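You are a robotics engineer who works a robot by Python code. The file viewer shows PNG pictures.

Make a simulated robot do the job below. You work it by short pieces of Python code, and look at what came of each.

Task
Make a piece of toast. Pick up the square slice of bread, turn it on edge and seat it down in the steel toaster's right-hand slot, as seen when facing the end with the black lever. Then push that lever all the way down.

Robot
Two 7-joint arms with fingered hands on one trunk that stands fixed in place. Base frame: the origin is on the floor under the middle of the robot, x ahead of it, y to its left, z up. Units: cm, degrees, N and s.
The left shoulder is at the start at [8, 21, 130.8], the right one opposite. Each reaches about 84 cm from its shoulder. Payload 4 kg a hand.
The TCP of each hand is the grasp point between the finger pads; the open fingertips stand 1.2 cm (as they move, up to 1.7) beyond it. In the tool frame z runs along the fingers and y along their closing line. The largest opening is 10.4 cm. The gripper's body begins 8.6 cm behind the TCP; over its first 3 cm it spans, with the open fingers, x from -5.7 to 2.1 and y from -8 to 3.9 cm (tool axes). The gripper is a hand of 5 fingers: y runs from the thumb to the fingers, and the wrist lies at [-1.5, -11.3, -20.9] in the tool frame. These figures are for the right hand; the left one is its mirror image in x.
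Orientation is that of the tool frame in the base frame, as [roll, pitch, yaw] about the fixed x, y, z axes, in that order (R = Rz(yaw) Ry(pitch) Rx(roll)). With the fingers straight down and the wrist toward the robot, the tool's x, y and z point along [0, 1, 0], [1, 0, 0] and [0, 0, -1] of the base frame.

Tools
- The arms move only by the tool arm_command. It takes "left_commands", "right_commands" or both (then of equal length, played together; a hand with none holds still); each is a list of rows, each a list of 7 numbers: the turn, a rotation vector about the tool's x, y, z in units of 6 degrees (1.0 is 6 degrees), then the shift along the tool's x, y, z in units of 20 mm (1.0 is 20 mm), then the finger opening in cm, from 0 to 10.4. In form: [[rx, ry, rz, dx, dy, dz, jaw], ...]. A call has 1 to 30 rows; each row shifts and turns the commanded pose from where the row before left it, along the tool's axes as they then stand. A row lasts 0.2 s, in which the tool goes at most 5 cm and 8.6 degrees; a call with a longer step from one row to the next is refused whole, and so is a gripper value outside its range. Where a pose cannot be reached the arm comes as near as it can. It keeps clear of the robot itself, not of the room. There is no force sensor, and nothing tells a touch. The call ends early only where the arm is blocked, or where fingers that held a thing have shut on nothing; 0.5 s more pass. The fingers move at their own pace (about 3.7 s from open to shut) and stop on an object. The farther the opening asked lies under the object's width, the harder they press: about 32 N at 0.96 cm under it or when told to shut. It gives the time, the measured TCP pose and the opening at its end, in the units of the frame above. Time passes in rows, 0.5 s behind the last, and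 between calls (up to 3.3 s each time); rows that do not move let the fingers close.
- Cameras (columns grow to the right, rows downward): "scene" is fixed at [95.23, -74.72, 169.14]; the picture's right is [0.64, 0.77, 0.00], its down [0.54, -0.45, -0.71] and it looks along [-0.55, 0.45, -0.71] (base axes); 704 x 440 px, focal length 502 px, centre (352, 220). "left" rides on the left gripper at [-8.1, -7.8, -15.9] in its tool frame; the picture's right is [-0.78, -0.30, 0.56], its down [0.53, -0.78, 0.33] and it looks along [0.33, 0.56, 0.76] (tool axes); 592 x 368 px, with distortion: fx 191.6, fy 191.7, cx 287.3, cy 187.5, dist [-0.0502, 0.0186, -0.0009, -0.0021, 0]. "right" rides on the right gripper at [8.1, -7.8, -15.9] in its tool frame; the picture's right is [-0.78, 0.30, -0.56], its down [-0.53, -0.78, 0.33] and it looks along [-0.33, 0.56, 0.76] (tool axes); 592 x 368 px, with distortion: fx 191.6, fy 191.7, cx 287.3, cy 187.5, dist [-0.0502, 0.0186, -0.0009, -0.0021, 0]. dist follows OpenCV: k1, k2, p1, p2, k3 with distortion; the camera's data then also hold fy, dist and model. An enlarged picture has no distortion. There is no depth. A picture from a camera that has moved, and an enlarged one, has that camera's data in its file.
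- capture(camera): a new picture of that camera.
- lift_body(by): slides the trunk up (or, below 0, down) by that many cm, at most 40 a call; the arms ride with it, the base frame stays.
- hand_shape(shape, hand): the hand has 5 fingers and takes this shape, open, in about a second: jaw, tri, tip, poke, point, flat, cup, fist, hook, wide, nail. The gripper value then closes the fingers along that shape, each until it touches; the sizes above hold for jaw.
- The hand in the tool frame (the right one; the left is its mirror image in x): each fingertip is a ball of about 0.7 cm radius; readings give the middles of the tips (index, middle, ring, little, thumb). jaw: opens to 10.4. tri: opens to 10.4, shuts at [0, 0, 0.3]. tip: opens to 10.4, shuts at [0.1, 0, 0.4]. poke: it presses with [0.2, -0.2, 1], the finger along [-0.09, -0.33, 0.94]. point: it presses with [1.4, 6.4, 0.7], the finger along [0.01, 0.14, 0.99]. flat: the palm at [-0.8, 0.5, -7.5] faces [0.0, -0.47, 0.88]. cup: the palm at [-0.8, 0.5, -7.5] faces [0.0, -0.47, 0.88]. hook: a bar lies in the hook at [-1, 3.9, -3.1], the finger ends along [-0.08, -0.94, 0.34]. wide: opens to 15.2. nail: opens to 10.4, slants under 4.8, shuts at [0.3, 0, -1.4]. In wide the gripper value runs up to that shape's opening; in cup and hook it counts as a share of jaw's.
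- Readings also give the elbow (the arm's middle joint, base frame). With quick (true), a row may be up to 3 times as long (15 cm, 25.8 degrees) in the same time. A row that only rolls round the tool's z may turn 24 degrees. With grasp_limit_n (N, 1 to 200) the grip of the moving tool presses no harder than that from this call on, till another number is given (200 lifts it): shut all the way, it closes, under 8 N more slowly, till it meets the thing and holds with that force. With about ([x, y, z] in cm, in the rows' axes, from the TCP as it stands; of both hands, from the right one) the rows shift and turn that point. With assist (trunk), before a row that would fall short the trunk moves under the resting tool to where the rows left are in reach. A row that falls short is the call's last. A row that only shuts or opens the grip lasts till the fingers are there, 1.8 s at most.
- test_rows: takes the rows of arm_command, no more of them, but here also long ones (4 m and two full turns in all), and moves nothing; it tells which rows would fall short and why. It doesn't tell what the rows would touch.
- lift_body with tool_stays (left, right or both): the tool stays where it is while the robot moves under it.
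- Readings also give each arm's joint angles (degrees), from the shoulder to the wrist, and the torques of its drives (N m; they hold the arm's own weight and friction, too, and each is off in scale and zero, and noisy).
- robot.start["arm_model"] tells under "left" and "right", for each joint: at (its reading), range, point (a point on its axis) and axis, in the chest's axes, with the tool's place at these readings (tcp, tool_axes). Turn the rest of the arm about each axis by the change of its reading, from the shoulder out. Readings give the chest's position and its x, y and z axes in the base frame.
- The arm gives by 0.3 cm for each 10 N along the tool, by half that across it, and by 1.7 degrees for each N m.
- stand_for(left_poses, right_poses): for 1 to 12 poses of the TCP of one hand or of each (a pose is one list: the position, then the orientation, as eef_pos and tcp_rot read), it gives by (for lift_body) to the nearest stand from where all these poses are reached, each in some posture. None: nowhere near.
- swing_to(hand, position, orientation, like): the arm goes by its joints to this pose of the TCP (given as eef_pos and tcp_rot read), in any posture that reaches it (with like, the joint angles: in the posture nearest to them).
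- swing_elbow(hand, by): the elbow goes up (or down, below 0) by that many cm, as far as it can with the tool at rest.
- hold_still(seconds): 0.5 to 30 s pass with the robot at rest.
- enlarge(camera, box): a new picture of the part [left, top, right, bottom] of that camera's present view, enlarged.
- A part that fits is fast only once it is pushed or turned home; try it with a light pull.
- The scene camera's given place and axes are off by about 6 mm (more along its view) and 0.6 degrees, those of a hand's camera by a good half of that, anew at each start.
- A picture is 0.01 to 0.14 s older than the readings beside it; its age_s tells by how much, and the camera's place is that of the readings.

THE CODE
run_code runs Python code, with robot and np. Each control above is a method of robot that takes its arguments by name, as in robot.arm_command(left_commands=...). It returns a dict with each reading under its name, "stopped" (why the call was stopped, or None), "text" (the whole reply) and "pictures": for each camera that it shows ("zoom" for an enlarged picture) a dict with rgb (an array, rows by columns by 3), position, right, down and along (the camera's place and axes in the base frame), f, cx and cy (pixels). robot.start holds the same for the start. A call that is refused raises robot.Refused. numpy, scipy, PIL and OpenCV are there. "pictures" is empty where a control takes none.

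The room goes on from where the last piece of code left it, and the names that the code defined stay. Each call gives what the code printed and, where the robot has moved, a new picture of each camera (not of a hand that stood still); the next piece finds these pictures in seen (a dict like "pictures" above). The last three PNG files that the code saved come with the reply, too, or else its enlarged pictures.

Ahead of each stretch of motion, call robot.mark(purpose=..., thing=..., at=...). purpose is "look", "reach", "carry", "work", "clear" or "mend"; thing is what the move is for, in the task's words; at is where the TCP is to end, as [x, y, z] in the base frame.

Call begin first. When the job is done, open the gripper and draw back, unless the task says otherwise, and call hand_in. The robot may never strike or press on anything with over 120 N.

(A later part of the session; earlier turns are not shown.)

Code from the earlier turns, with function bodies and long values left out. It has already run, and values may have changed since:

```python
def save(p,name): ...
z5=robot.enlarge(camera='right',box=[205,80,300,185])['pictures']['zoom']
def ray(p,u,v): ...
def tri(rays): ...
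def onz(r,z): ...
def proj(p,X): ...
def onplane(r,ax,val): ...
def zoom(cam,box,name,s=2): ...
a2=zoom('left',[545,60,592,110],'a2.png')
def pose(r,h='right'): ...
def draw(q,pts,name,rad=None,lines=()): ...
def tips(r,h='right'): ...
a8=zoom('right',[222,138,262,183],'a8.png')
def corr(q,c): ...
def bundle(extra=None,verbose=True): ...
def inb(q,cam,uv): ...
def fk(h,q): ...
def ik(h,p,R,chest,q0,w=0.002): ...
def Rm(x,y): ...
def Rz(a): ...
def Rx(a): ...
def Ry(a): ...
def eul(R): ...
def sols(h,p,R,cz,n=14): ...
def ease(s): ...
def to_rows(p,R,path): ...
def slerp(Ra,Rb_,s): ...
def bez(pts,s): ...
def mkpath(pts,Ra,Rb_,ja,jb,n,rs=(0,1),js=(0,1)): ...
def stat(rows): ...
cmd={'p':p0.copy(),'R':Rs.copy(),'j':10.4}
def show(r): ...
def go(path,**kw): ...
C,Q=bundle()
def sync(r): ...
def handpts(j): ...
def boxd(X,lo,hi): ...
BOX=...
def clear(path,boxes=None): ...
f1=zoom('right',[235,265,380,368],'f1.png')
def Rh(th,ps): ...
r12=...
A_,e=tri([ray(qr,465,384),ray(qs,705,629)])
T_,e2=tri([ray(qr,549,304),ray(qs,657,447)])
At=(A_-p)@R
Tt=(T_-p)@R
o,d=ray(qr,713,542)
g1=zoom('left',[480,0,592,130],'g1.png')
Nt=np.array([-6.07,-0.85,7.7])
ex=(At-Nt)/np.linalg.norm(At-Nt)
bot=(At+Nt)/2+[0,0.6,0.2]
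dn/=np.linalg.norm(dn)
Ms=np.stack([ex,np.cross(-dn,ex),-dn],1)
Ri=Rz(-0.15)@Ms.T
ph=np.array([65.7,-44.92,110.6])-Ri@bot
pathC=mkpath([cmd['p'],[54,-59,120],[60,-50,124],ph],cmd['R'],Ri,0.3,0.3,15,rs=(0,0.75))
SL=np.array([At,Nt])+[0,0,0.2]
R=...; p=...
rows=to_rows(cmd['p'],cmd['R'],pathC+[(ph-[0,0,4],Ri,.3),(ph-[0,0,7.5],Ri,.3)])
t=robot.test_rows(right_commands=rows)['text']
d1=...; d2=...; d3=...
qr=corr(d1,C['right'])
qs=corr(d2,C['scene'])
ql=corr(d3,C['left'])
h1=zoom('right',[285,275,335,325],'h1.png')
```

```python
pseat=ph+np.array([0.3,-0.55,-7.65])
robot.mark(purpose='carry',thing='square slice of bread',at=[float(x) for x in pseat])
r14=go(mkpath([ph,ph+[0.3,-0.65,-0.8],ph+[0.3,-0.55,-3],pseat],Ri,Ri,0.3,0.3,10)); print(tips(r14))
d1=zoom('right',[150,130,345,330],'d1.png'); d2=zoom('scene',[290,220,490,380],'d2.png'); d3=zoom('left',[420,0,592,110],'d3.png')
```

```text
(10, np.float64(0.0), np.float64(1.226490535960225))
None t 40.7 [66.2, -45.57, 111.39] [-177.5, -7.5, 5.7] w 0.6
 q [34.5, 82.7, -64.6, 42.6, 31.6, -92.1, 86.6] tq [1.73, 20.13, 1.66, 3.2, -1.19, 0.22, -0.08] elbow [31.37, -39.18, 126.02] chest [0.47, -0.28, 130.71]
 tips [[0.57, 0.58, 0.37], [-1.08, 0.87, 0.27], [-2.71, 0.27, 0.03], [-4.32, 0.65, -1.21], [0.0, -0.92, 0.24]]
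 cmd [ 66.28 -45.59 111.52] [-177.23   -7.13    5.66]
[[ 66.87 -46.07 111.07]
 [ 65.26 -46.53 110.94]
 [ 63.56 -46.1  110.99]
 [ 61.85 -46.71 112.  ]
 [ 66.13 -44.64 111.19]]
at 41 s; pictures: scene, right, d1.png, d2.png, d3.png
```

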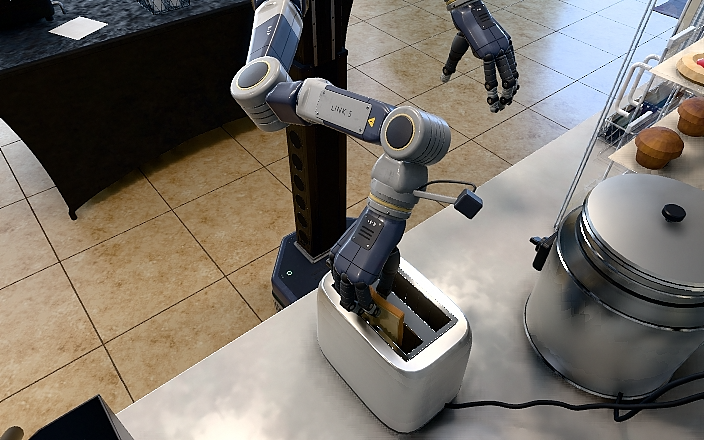

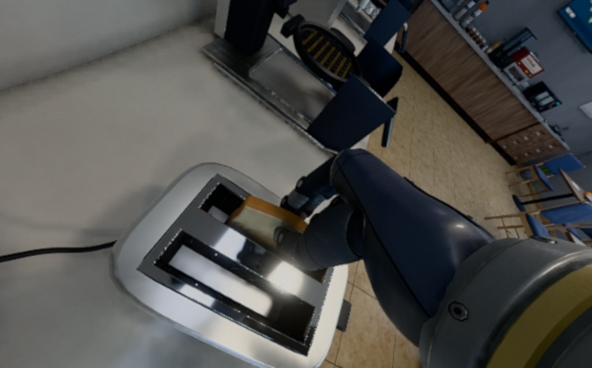

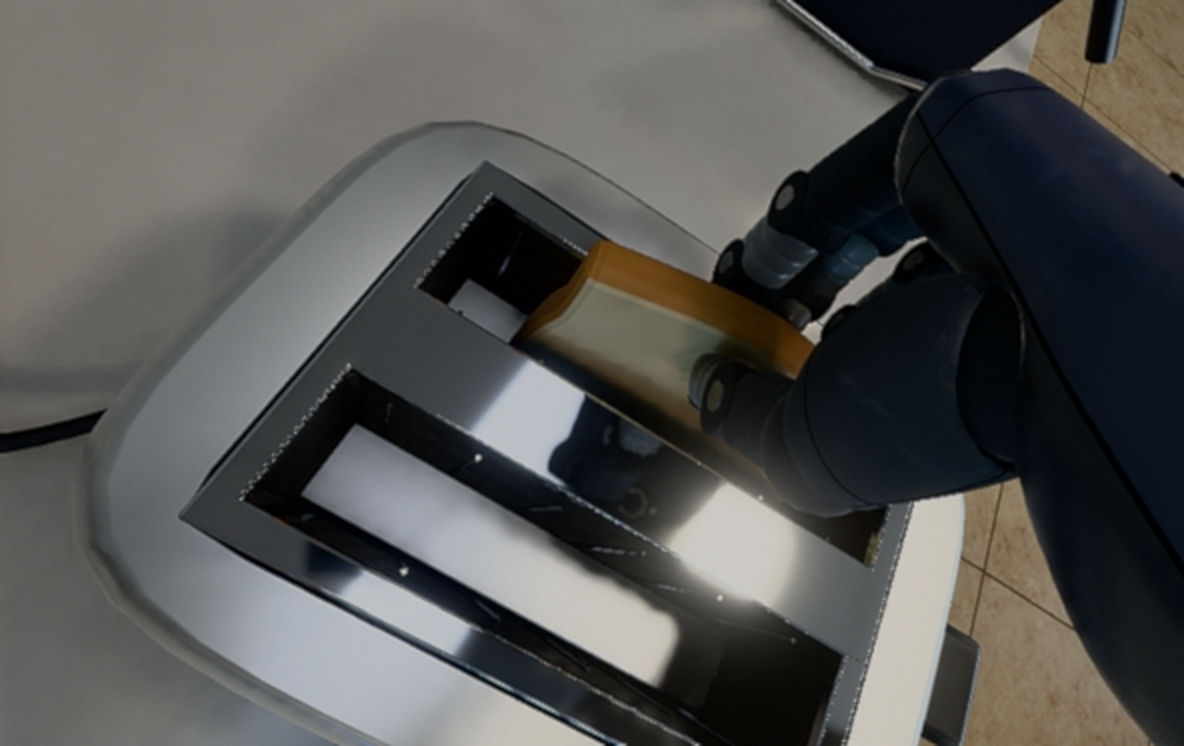

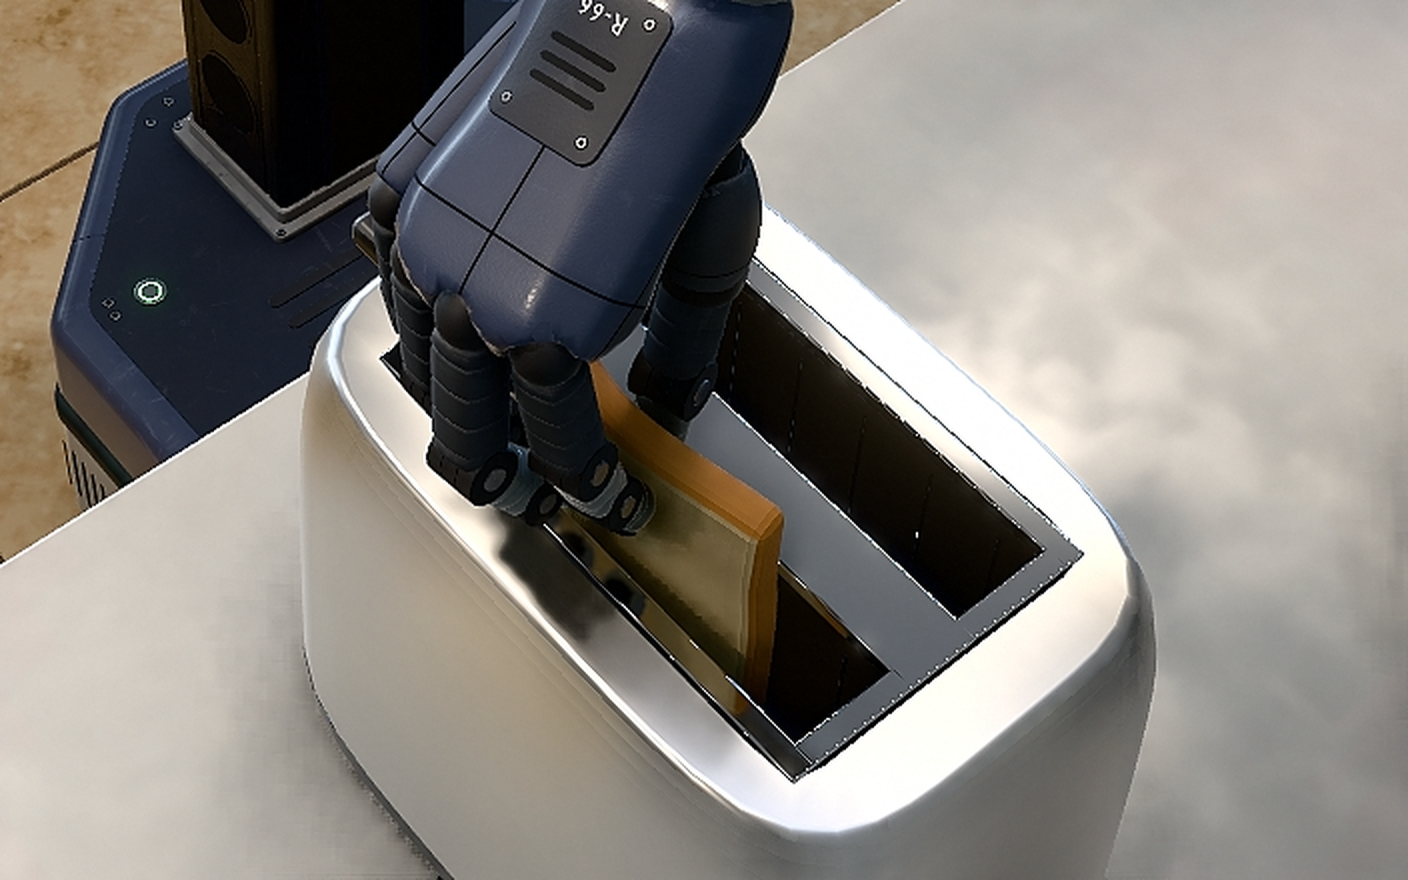

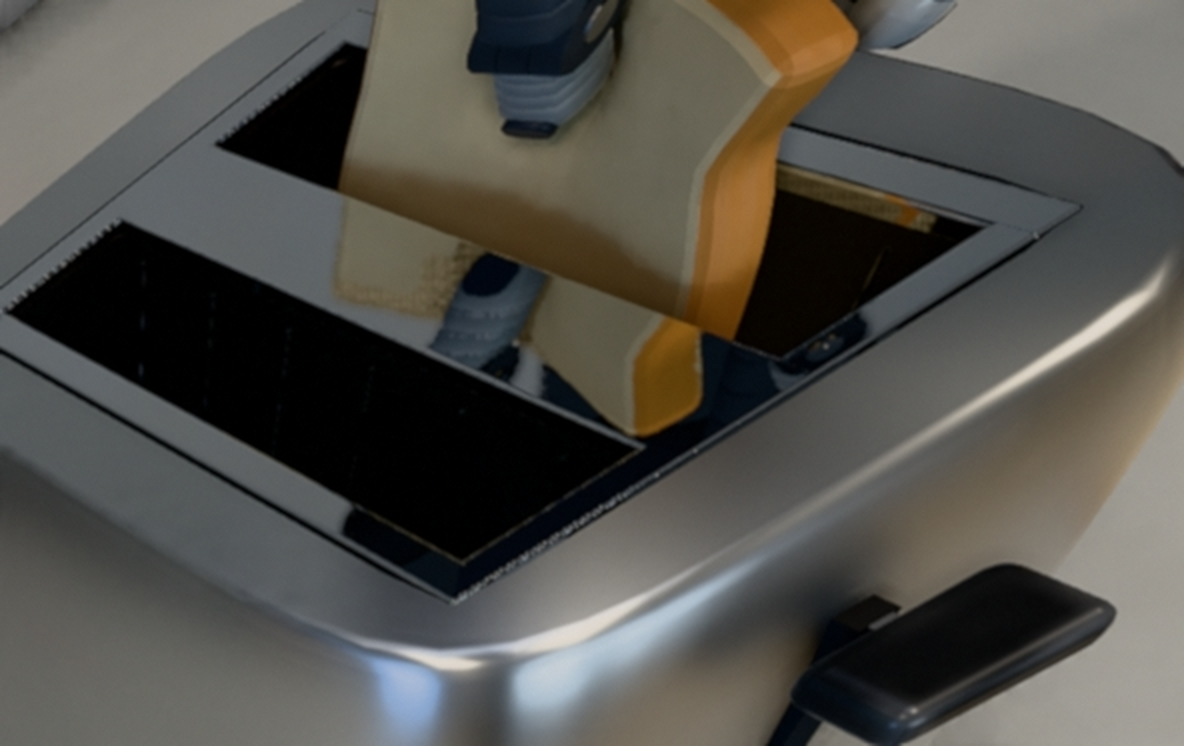

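```python
ql=corr(d3,C['left']); qh=corr(h1,C['right'])
LV,e=tri([ray(qh,592,385),ray(corr(a8,C['right']),597,262),ray(ql,958,630)]); print(LV,e)
for uv in [(582,224),(686,286),(604,550),(497,487)]: print(onz(ray(qh,*uv),LV[2]))
print('stem top',onplane(ray(corr(a2,C['left']),512,468),1,-42.1),'groove top front',onplane(ray(corr(a2,C['left']),505,466),1,-42.1))
print('slice top far',tri([ray(corr(d1,C['right']),587,277),ray(corr(d2,C['scene']),782,512)]))
Rk=Ry(-13)@Rx(-20)@Rm([1,0,0],[0,-1,0]); print('finger',Rk@np.array([-0.09,-0.33,0.94]),'wrist',Rk@np.array([-1.5,-11.3,-20.9]),'cam',Rk@np.array([8.5,-8.5,-16.9]))
tipc=np.array([0.26,0.03,0.34])
pk=np.array([LV[0]-0.15,LV[1],LV[2]+0.75])-Rk@tipc; print(pk)
pathD=[(pseat,Ri,4.0),(pseat+[0,0,0.8],Ri,4.5),(pseat+[0,0,2.4],Ri,4.5)]
a=pathD[-1][0]; n=10
for i in range(1,n+1):
    u=i/n; s=1-(1-u)**1.3
    pathD.append((bez([a,a+[0,0,4.5],pk+[1,0,12],pk+[0,0,6.5]],s),slerp(Ri,Rk,ease(u)),4.5))
clear(pathD,{'toaster':BOX['toaster'],'slice':([60.8,-46.2,103],[71.2,-43.6,113.3])})
rows=to_rows(cmd['p'],cmd['R'],pathD+[(pk,Rk,4.5),(pk-[0,0,7],Rk,4.5)]); print(stat(rows[:-2])); print(robot.test_rows(right_commands=rows)['text'])
```

```text
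[ 52.98 -42.1  106.49] [0.02 0.17 0.17]
[ 53.72 -43.45 106.49]
[ 52.25 -43.46 106.49]
[ 52.27 -40.76 106.49]
[ 53.71 -40.77 106.49]
stem top [ 54.18 -42.1  106.21] groove top front [ 54.23 -42.1  106.2 ]
slice top far (array([ 70.39, -44.3 , 113.1 ]), array([0.04, 0.04]))
finger [ 0.14 -0.01 -0.99] wrist [-5.01 17.77 15.03] cam [ 5.36 13.77 14.55]
[ 52.51 -41.96 107.49]
[ 66.28 -45.59 111.52] 4.0 {'toaster': 1.0, 'slice': -0.1}
[ 66.28 -45.59 112.32] 4.5 {'toaster': 1.7, 'slice': 0.1}
[ 66.28 -45.59 113.92] 4.5 {'toaster': 3.3, 'slice': 0.2}
[ 65.71 -45.42 115.47] 4.5 {'toaster': 4.9, 'slice': 1.4}
[ 64.25 -45.01 116.62] 4.5 {'toaster': 6.2, 'slice': 2.5}
[ 62.26 -44.46 117.35] 4.5 {'toaster': 7.0, 'slice': 3.0}
[ 60.07 -43.85 117.69] 4.5 {'toaster': 7.2, 'slice': 3.6}
[ 57.91 -43.27 117.65] 4.5 {'toaster': 7.0, 'slice': 4.2}
[ 55.99 -42.76 117.27] 4.5 {'toaster': 6.4, 'slice': 5.2}
[ 54.46 -42.37 116.6 ] 4.5 {'toaster': 5.6, 'slice': 6.2}
[ 53.37 -42.11 115.73] 4.5 {'toaster': 4.7, 'slice': 6.8}
[ 52.75 -41.98 114.77] 4.5 {'toaster': 3.9, 'slice': 7.1}
[ 52.51 -41.96 113.99] 4.5 {'toaster': 3.2, 'slice': 7.2}
(13, np.float64(3.7120290130331686), np.float64(2.303901054298991))
every row is in reach
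right fingertips at the last pose, as now bent (base frame): [[53.1, -42.7, 100.3], [51.4, -42.9, 100.1], [49.8, -42.3, 99.9], [48.0, -42.1, 100.7], [52.6, -41.2, 99.9]]
at 41 s; pictures: scene
```

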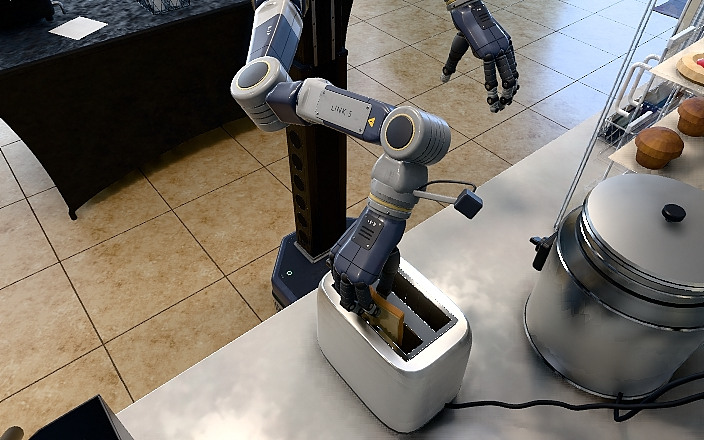

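```python
robot.mark(purpose='clear',thing='square slice of bread',at=[float(x) for x in pathD[-1][0]])
r15=go(pathD)
robot.mark(purpose='reach',thing='black lever',at=[float(x) for x in pk])
r16=robot.hand_shape(shape='poke',hand='right'); show(r16); print(tips(r16))
d1=zoom('right',[120,110,345,330],'d1.png'); d2=zoom('scene',[270,190,490,380],'d2.png'); d3=zoom('left',[420,0,592,110],'d3.png')
```

```text
(13, np.float64(3.7120290130331686), np.float64(2.303901054298991))
None t 44.8 [52.46, -41.91, 113.93] [159.8, -13.3, 0.0] w 4.34
 q [49.7, 90.9, -94.7, 91.0, 39.1, -114.6, 128.6] tq [1.28, 15.14, 3.51, 0.83, -1.34, -0.37, -0.16] elbow [26.03, -45.03, 131.34] chest [0.48, -0.18, 130.9]
 tips [[0.58, 3.02, 0.4], [-1.05, 2.85, 0.41], [-2.8, 3.0, -0.06], [-4.35, 3.22, -1.21], [0.04, -3.0, 0.28]]
 cmd [ 52.51 -41.96 113.99] [160. -13.   0.]
None t 46.4 [52.47, -41.9, 113.95] [159.8, -13.2, 0.0] w 0.0
 q [49.7, 90.9, -94.6, 91.0, 39.1, -114.6, 128.5] tq [1.7, 15.34, 3.51, 1.0, -1.24, -0.35, -0.11] elbow [26.03, -45.03, 131.34] chest [0.48, -0.17, 130.9]
 tips [[0.19, 0.61, 0.47], [-0.86, -0.3, -4.18], [-2.47, -0.73, -5.16], [-3.86, -0.9, -5.65], [0.98, 0.06, -3.94]]
 cmd [ 52.51 -41.96 113.99] [160. -13.   0.]
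[[ 52.71 -42.63 113.77]
 [ 50.76 -40.18 117.47]
 [ 49.02 -39.43 117.86]
 [ 47.57 -39.1  117.93]
 [ 52.58 -40.6  117.79]]
at 46 s; pictures: scene, right, d1.png, d2.png, d3.png
```

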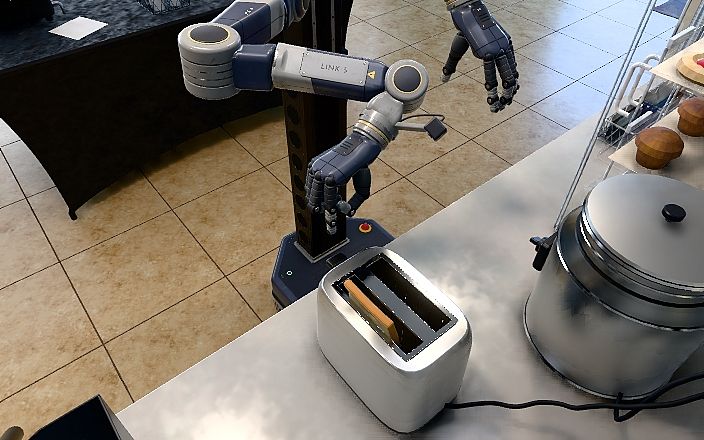

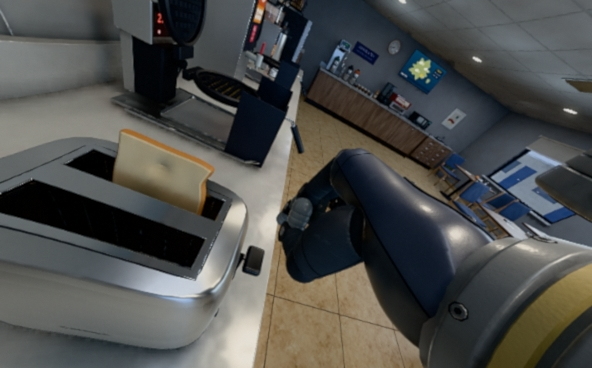

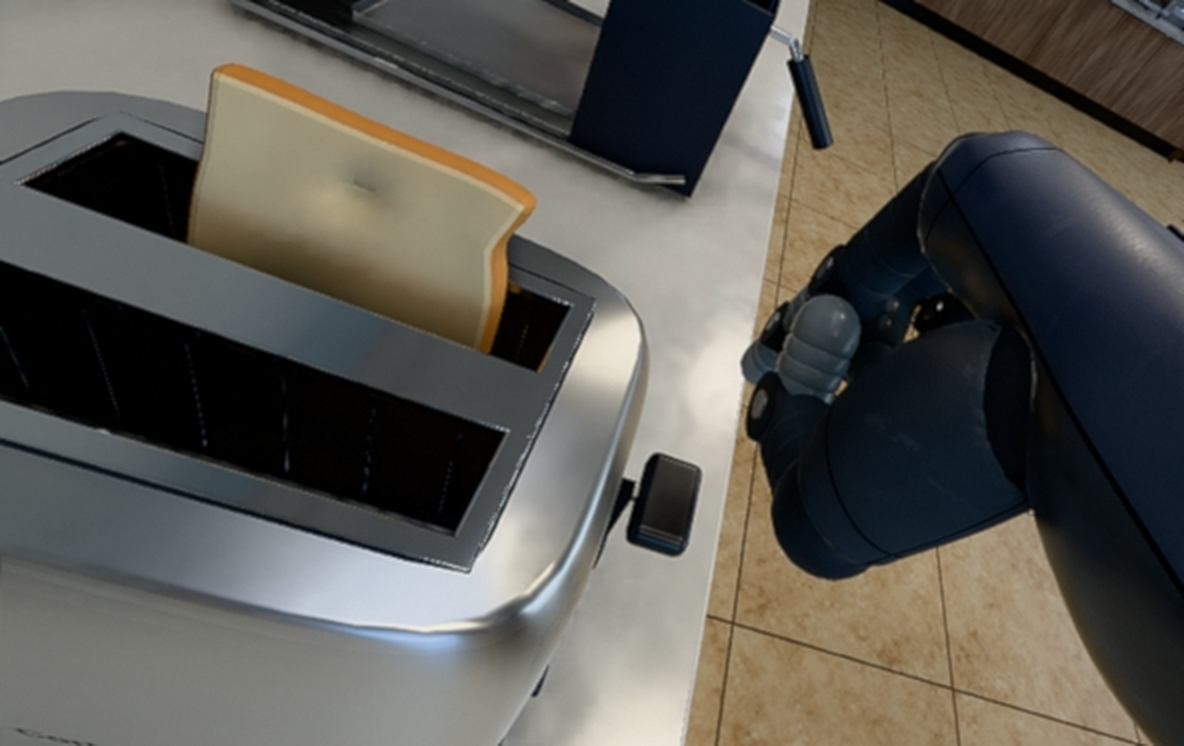

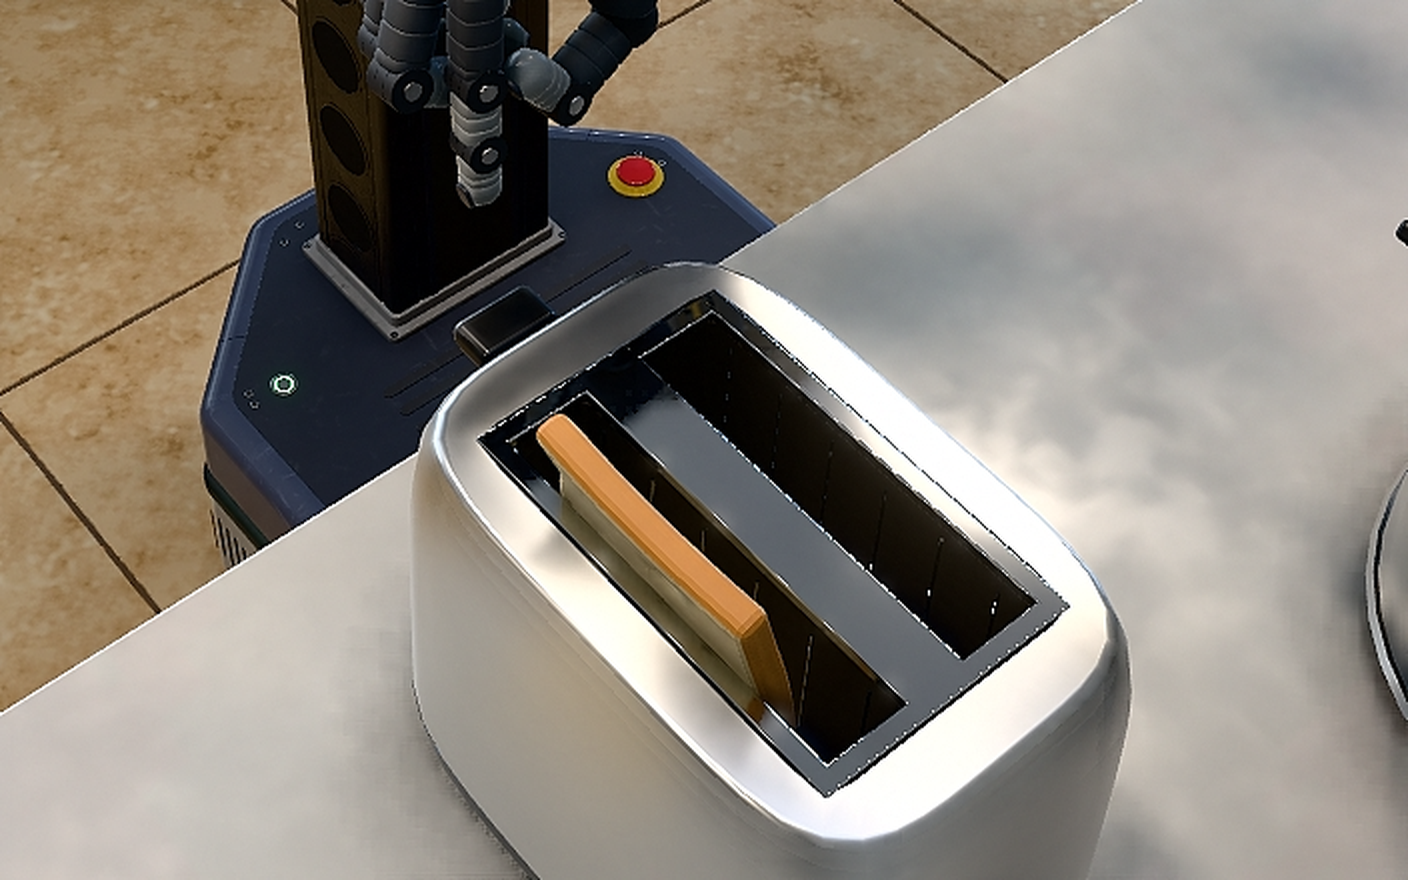

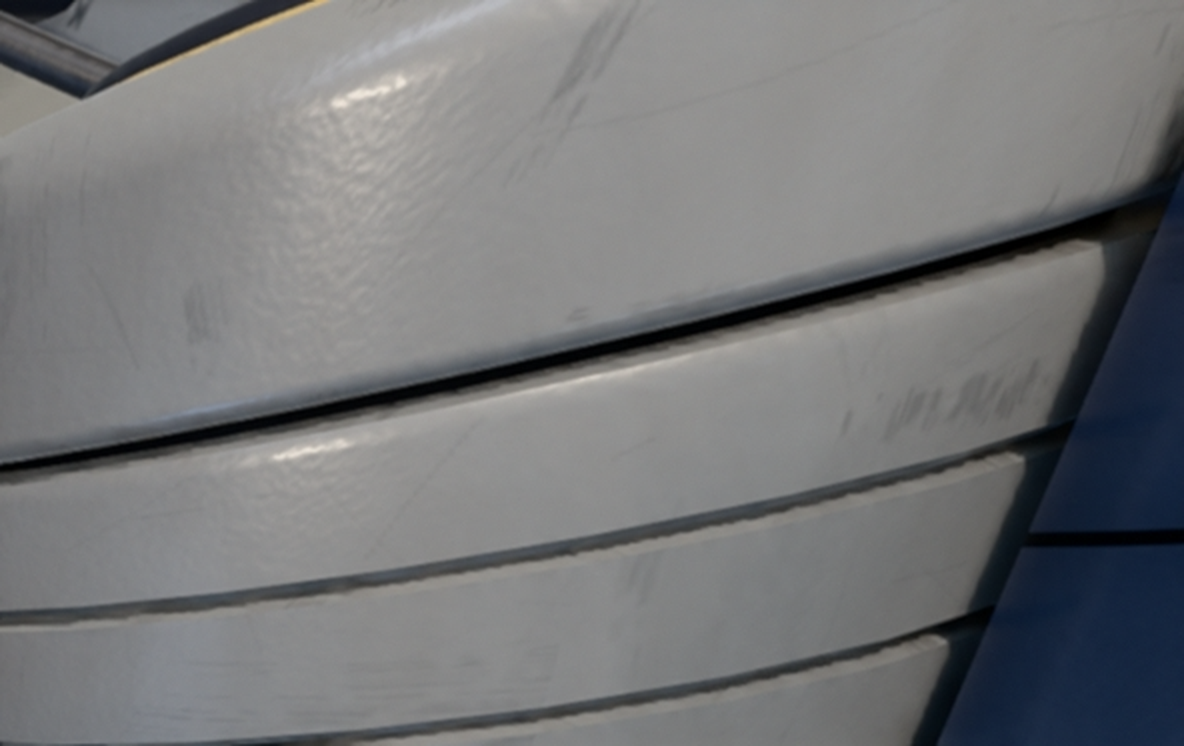

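```python
qr=corr(d1,C['right']); qs=corr(d2,C['scene'])
print('thumb IP',tri([ray(qr,760,402),ray(qs,574,103)]),'DIP',tri([ray(qr,777,320),ray(qs,488,154)]),'PIP',tri([ray(qr,826,265),ray(qs,487,91)]))
print('lever',tri([ray(qr,670,498),ray(qs,503,321)]))
print('slice top far',tri([ray(qr,213,71),ray(qs,764,611)]),'near',tri([ray(qr,524,205),ray(qs,564,414)]))
print(r16['text'][-620:])
print(robot.test_rows(right_commands=to_rows(cmd['p'],cmd['R'],[(cmd['p']+[0.1,0.45,-13.5],Rk,10.4)]))['text'])
```

```text
thumb IP (array([ 53.37, -39.41, 115.93]), array([0., 0.])) DIP (array([ 53.07, -42.79, 115.48]), array([0.02, 0.02])) PIP (array([ 52.86, -42.6 , 118.04]), array([0.01, 0.01]))
lever (array([ 52.84, -42.06, 106.31]), array([0.04, 0.04]))
slice top far (array([ 70.53, -46.3 , 113.  ]), array([0.08, 0.08])) near (array([ 61.28, -46.24, 112.81]), array([0.02, 0.02]))
6, -0.21, -0.05]
left_elbow: [36.46, 22.4, 140.71]
right_eef_pos: [52.47, -41.9, 113.95]
right_tcp_rot: [159.8, -13.2, 0.0]
right_gripper_width: 0.0
right_shape: poke
right_fingertips: [[0.19, 0.61, 0.47], [-0.86, -0.3, -4.18], [-2.47, -0.73, -5.16], [-3.86, -0.9, -5.65], [0.98, 0.06, -3.94]]
right_joint angles: [49.7, 90.9, -94.6, 91.0, 39.1, -114.6, 128.5]
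right_joint torques: [1.7, 15.34, 3.51, 1.0, -1.24, -0.35, -0.11]
right_elbow: [26.03, -45.03, 131.34]
trunk travel left (down, up): [-68.3, 15.7]
chest position: [0.48, -0.17, 130.9]
chest axes: [[1.0, 0.0, -0.003], [0.0, 1.0, 0.0012], [0.003, -0.0012, 1.0]]
every row is in reach
right fingertips at the last pose, as now bent (base frame): [[52.8, -42.3, 100.1], [50.8, -39.8, 103.9], [49.1, -39.1, 104.2], [47.6, -38.7, 104.4], [52.6, -40.3, 104.2]]
at 46 s; pictures: scene
```

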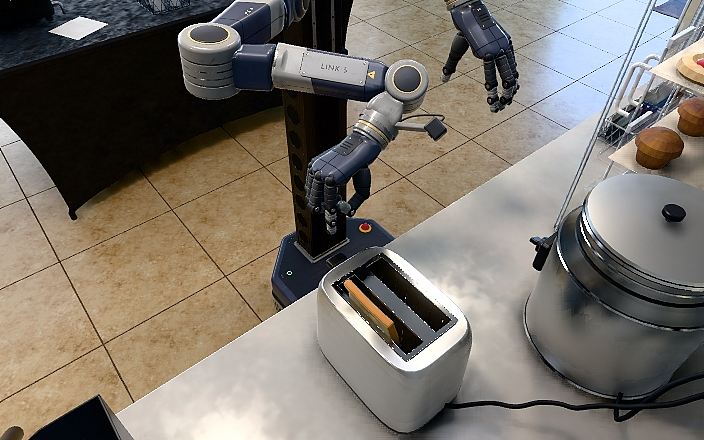

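```python
a=cmd['p'].copy(); pc=a+[0.1,0.45,-6.7]
robot.mark(purpose='work',thing='black lever',at=[float(x) for x in pc-[0,0,7]])
path=[(a+[0.04,0.15,-0.9],Rk,10.4),(a+[0.08,0.35,-2.6],Rk,10.4),(a+[0.1,0.45,-4.4],Rk,10.4),(a+[0.1,0.45,-5.8],Rk,10.4)]+[(pc-[0,0,h],Rk,10.4) for h in [0,0.8,1.7,2.6,3.5,4.4,5.1,5.7,6.0]]
r17=go(path,grasp_limit_n=200); print(tips(r17))
d1=zoom('right',[120,60,345,300],'d1.png'); d2=zoom('scene',[270,190,490,380],'d2.png'); d3=zoom('left',[440,20,592,160],'d3.png')
```

```text
(13, np.float64(0.0), np.float64(1.8028828138290076))
None t 49.3 [52.44, -41.56, 101.18] [159.9, -13.0, 0.1] w 0.0
 q [45.6, 82.3, -110.9, 84.6, 36.8, -103.9, 142.2] tq [1.95, 15.19, 3.24, 1.34, -1.31, -0.46, -0.1] elbow [27.42, -43.63, 127.22] chest [0.4, -0.12, 130.56]
 tips [[0.22, 0.14, 0.29], [-0.9, -0.41, -4.67], [-2.48, -0.72, -5.52], [-3.72, -0.91, -6.24], [0.54, -0.36, -4.1]]
 cmd [ 52.61 -41.51 101.29] [160. -13.   0.]
[[ 52.71 -41.79 101.01]
 [ 50.6  -39.57 105.11]
 [ 48.91 -38.99 105.43]
 [ 47.56 -38.57 105.75]
 [ 52.12 -39.81 104.93]]
at 49 s; pictures: scene, right, d1.png, d2.png, d3.png
```

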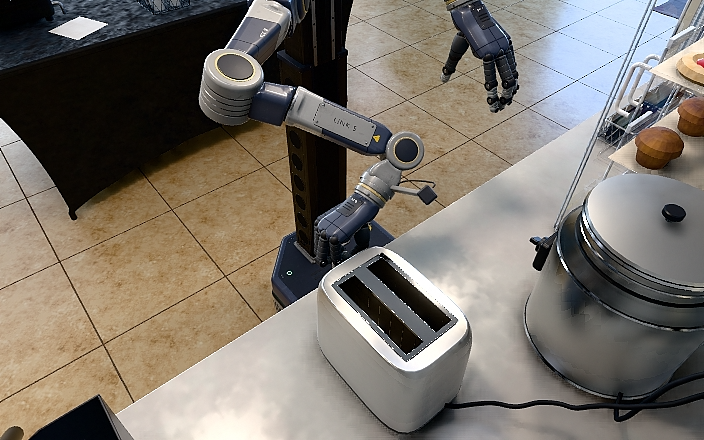

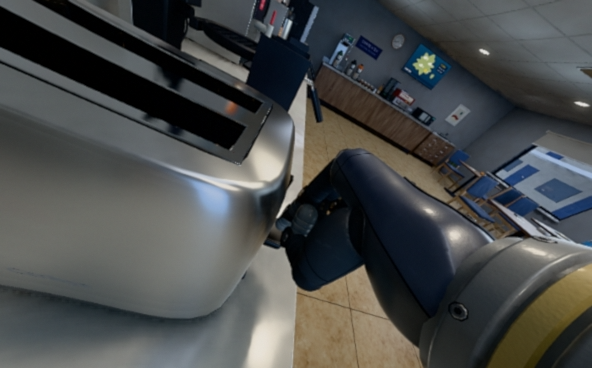

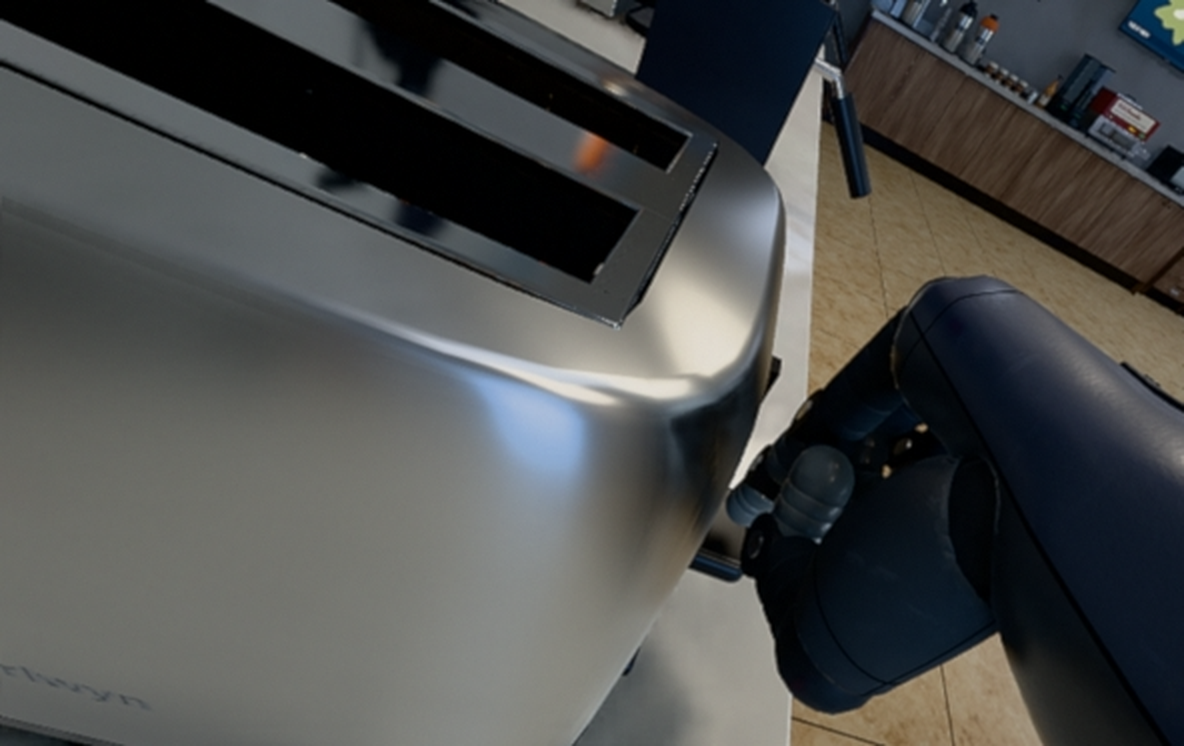

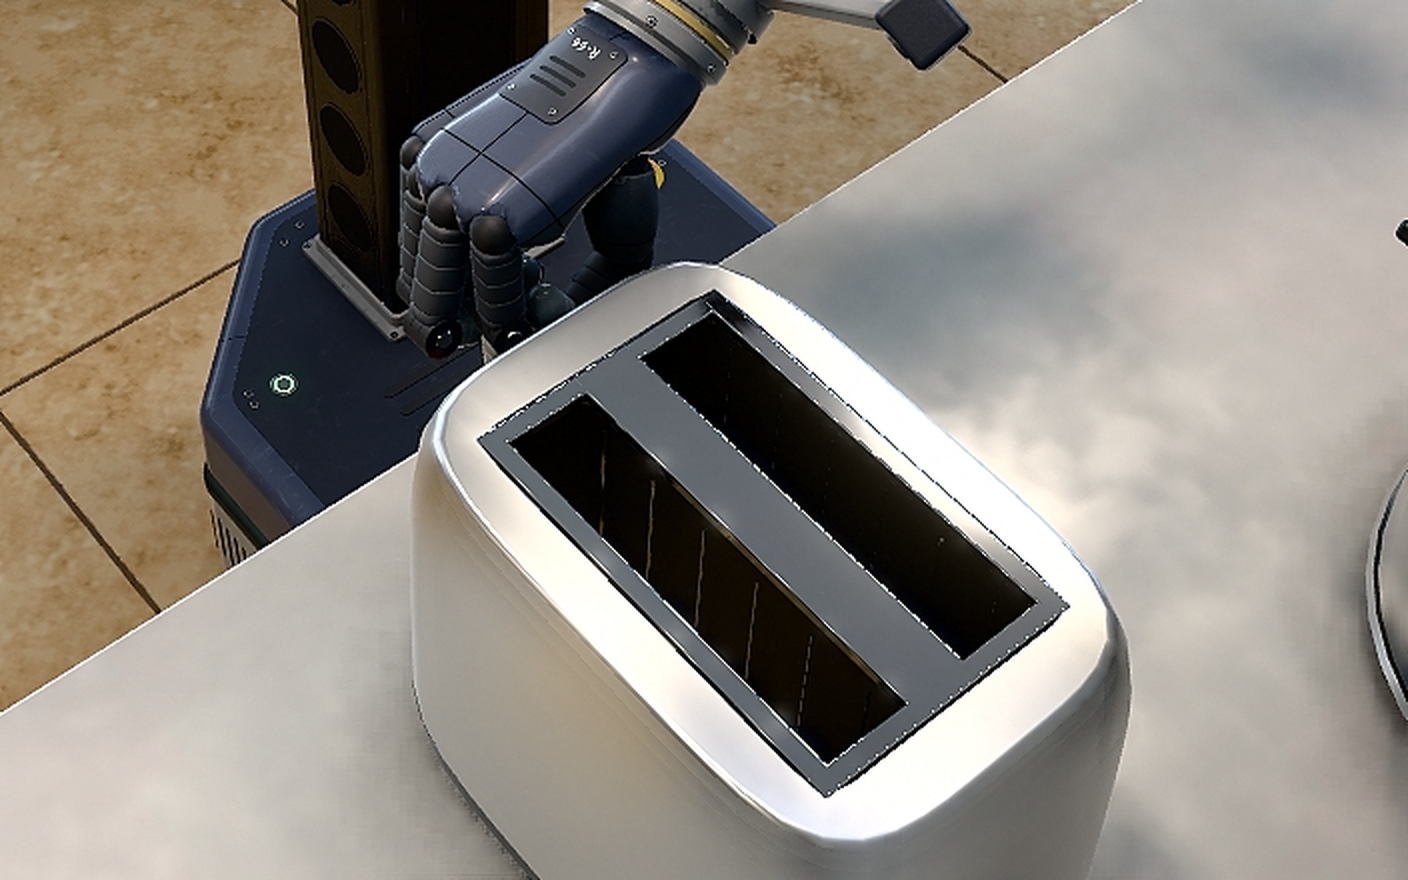

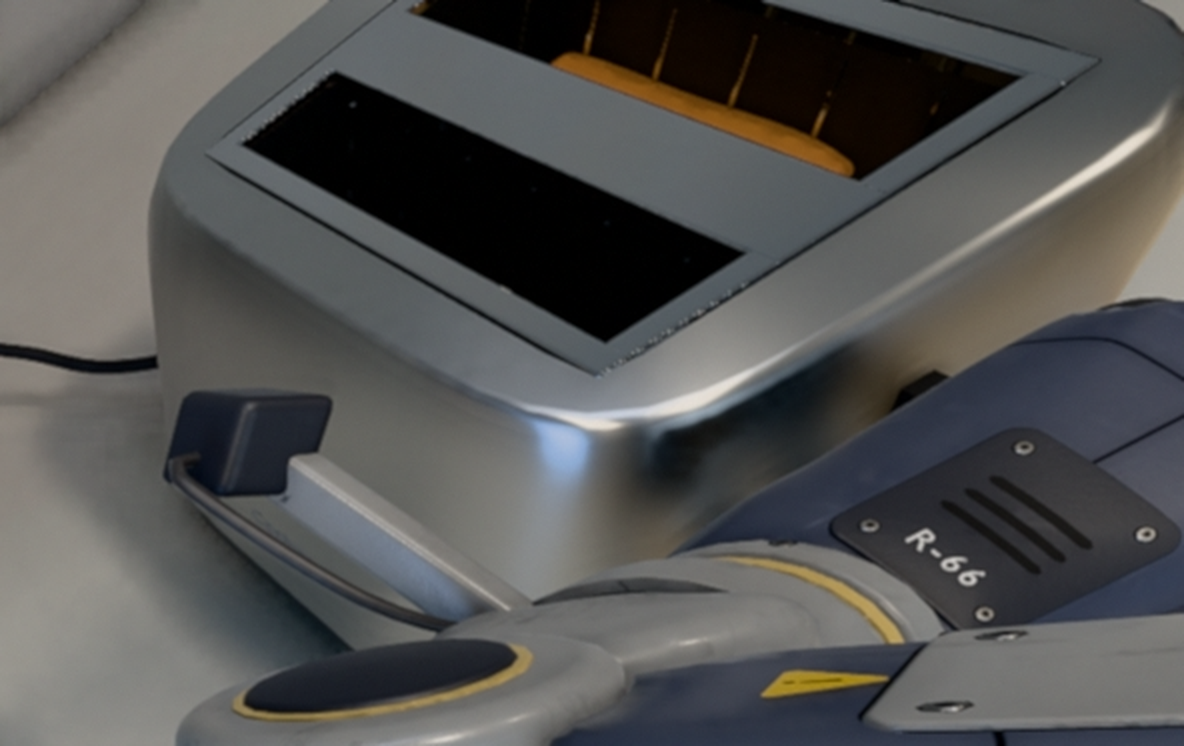

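```python
qr=corr(d1,C['right'])
print('lever left top edge',onplane(ray(qr,716,557),1,-40.55))
print('slice top',onplane(ray(corr(d3,C['left']),700,92),1,-46.3))
r18=go([(pc-[0,0,h],Rk,10.4) for h in [6.4,6.8,7.1]]); print(tips(r18))
d1=zoom('right',[220,150,345,300],'d1.png'); d3=zoom('left',[440,20,592,160],'d3.png')
```

```text
lever left top edge [ 52.94 -40.55  99.41]
slice top [ 66.1 -46.3 106.4]
(3, np.float64(0.0), np.float64(0.3999962849827483))
None t 50.1 [52.53, -41.43, 100.5] [159.8, -13.2, 0.0] w 0.0
 q [45.4, 81.0, -111.5, 83.8, 35.7, -103.4, 142.8] tq [1.43, 12.28, 2.19, 1.33, -0.26, -0.21, -0.13] elbow [27.62, -43.51, 126.49] chest [0.37, -0.08, 130.57]
 tips [[0.22, -0.05, 0.27], [-0.9, -0.41, -4.67], [-2.48, -0.72, -5.52], [-3.72, -0.91, -6.24], [0.54, -0.36, -4.1]]
 cmd [ 52.61 -41.51 100.19] [160. -13.   0.]
[[ 52.81 -41.48 100.29]
 [ 50.69 -39.43 104.42]
 [ 48.99 -38.85 104.74]
 [ 47.64 -38.42 105.05]
 [ 52.21 -39.68 104.25]]
at 50 s; pictures: scene, right, d1.png, d3.png
```

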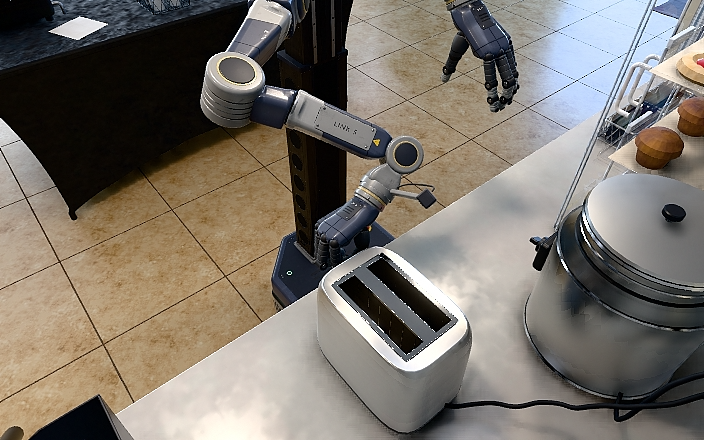

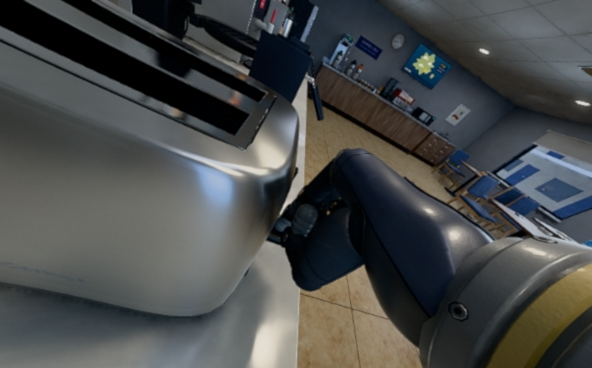

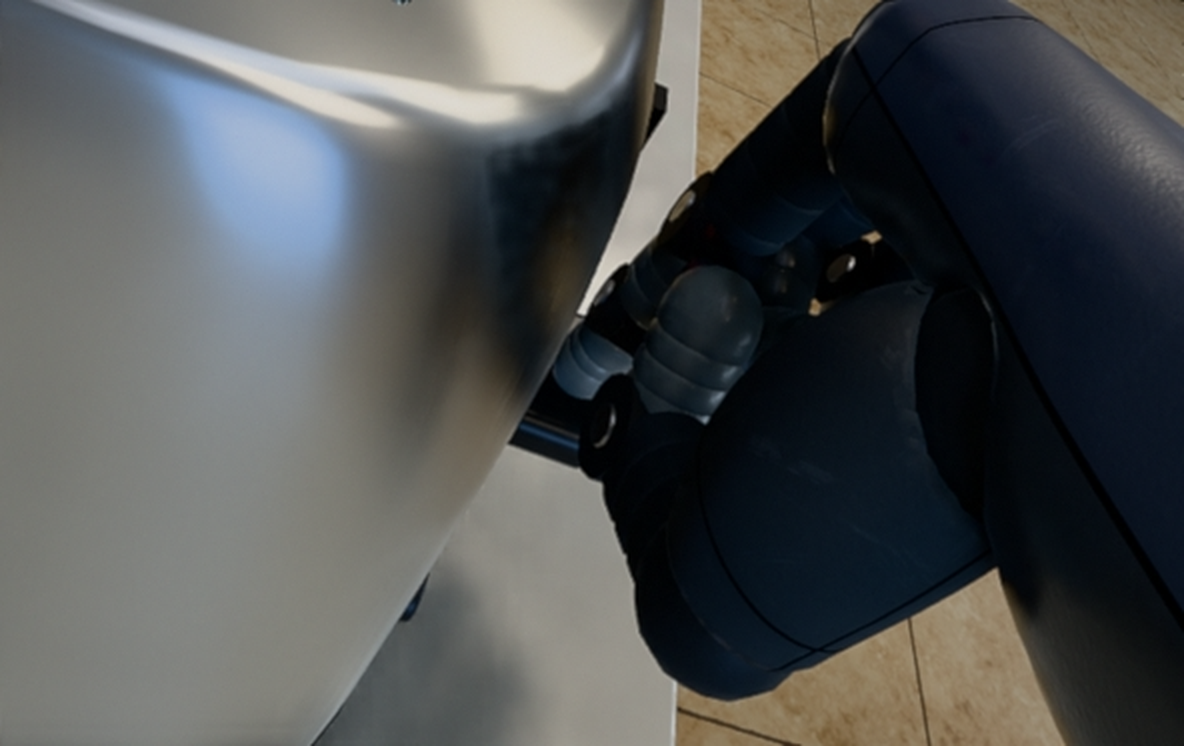

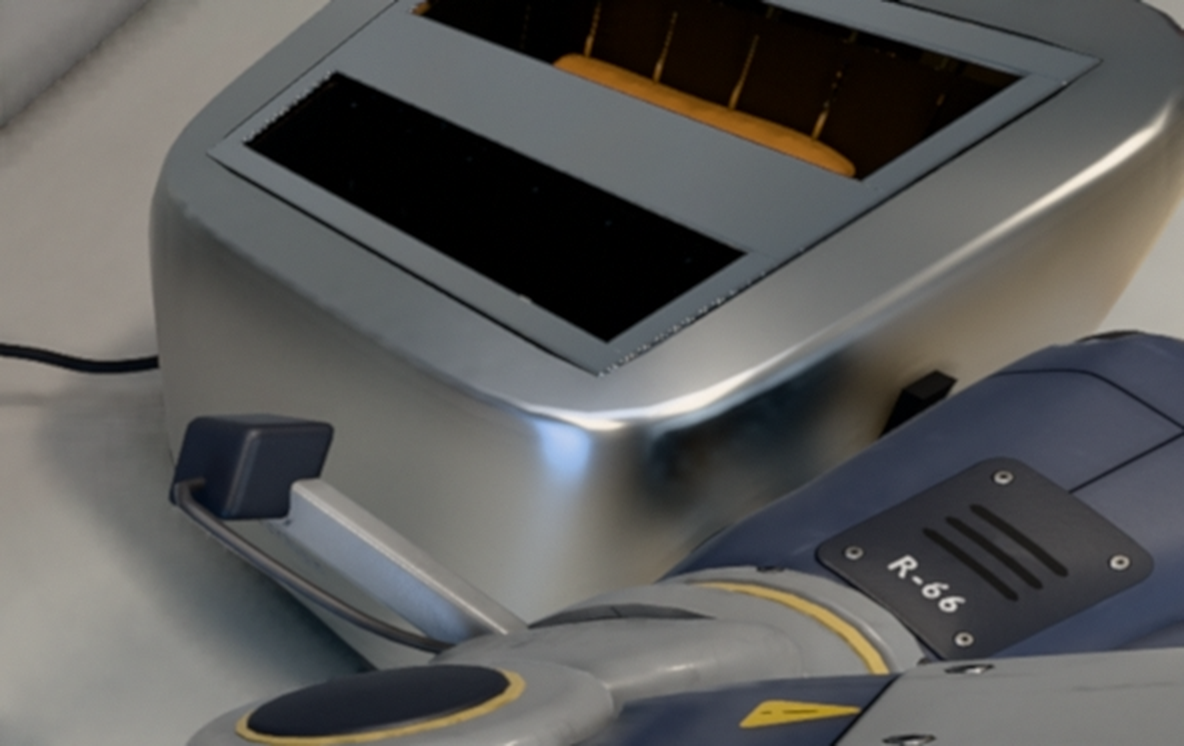

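```python
a=cmd['p'].copy(); pend=np.array([42,-47,111.]); Rend=Ry(-13)@Rx(-8)@Rm([1,0,0],[0,-1,0])
path=mkpath([a,a+[-0.3,0,5],pend],Rk,Rend,10.4,10.4,8)
t=robot.test_rows(right_commands=to_rows(cmd['p'],cmd['R'],path))['text']; print(t)
if t.startswith('every'):
    robot.mark(purpose='clear',thing='black lever',at=[float(x) for x in pend])
    r19=go(path); r20=robot.hand_shape(shape='jaw',hand='right'); show(r20)
    d1=zoom('right',[60,100,320,368],'d1.png'); d2=zoom('scene',[270,190,490,380],'d2.png'); d3=zoom('left',[385,0,592,170],'d3.png')
```

```text
every row is in reach
right fingertips at the last pose, as now bent (base frame): [[42.2, -47.0, 110.7], [40.0, -45.9, 115.2], [38.3, -45.5, 115.6], [37.0, -45.2, 115.9], [41.6, -46.1, 115.0]]
(8, np.float64(1.92186), np.float64(3.102028152096625))
None t 52.2 [41.98, -46.96, 110.94] [171.7, -12.9, 0.2] w 0.0
 q [77.9, 96.0, -97.3, 112.2, 49.4, -98.7, 129.0] tq [1.08, 12.15, 3.09, 0.47, -1.32, -0.35, -0.07] elbow [12.19, -50.59, 133.88] chest [0.31, -0.14, 130.7]
 tips [[0.22, -0.05, 0.27], [-0.9, -0.41, -4.67], [-2.48, -0.72, -5.52], [-3.72, -0.91, -6.24], [0.54, -0.36, -4.1]]
 cmd [ 42. -47. 111.] [172. -13.   0.]
None t 53.1 [41.95, -46.96, 110.93] [171.7, -12.9, 0.2] w 9.62
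 q [77.9, 96.0, -97.3, 112.2, 49.3, -98.7, 129.1] tq [1.64, 13.3, 3.57, 0.75, -1.32, -0.3, -0.12] elbow [12.19, -50.59, 133.88] chest [0.34, -0.14, 130.7]
 tips [[0.52, 5.25, 0.46], [-1.07, 5.66, 0.38], [-2.76, 5.03, 0.18], [-4.3, 4.85, -1.46], [0.04, -5.54, 0.21]]
 cmd [ 42. -47. 111.] [172. -13.   0.]
at 55 s; pictures: scene, right, d1.png, d2.png, d3.png
```

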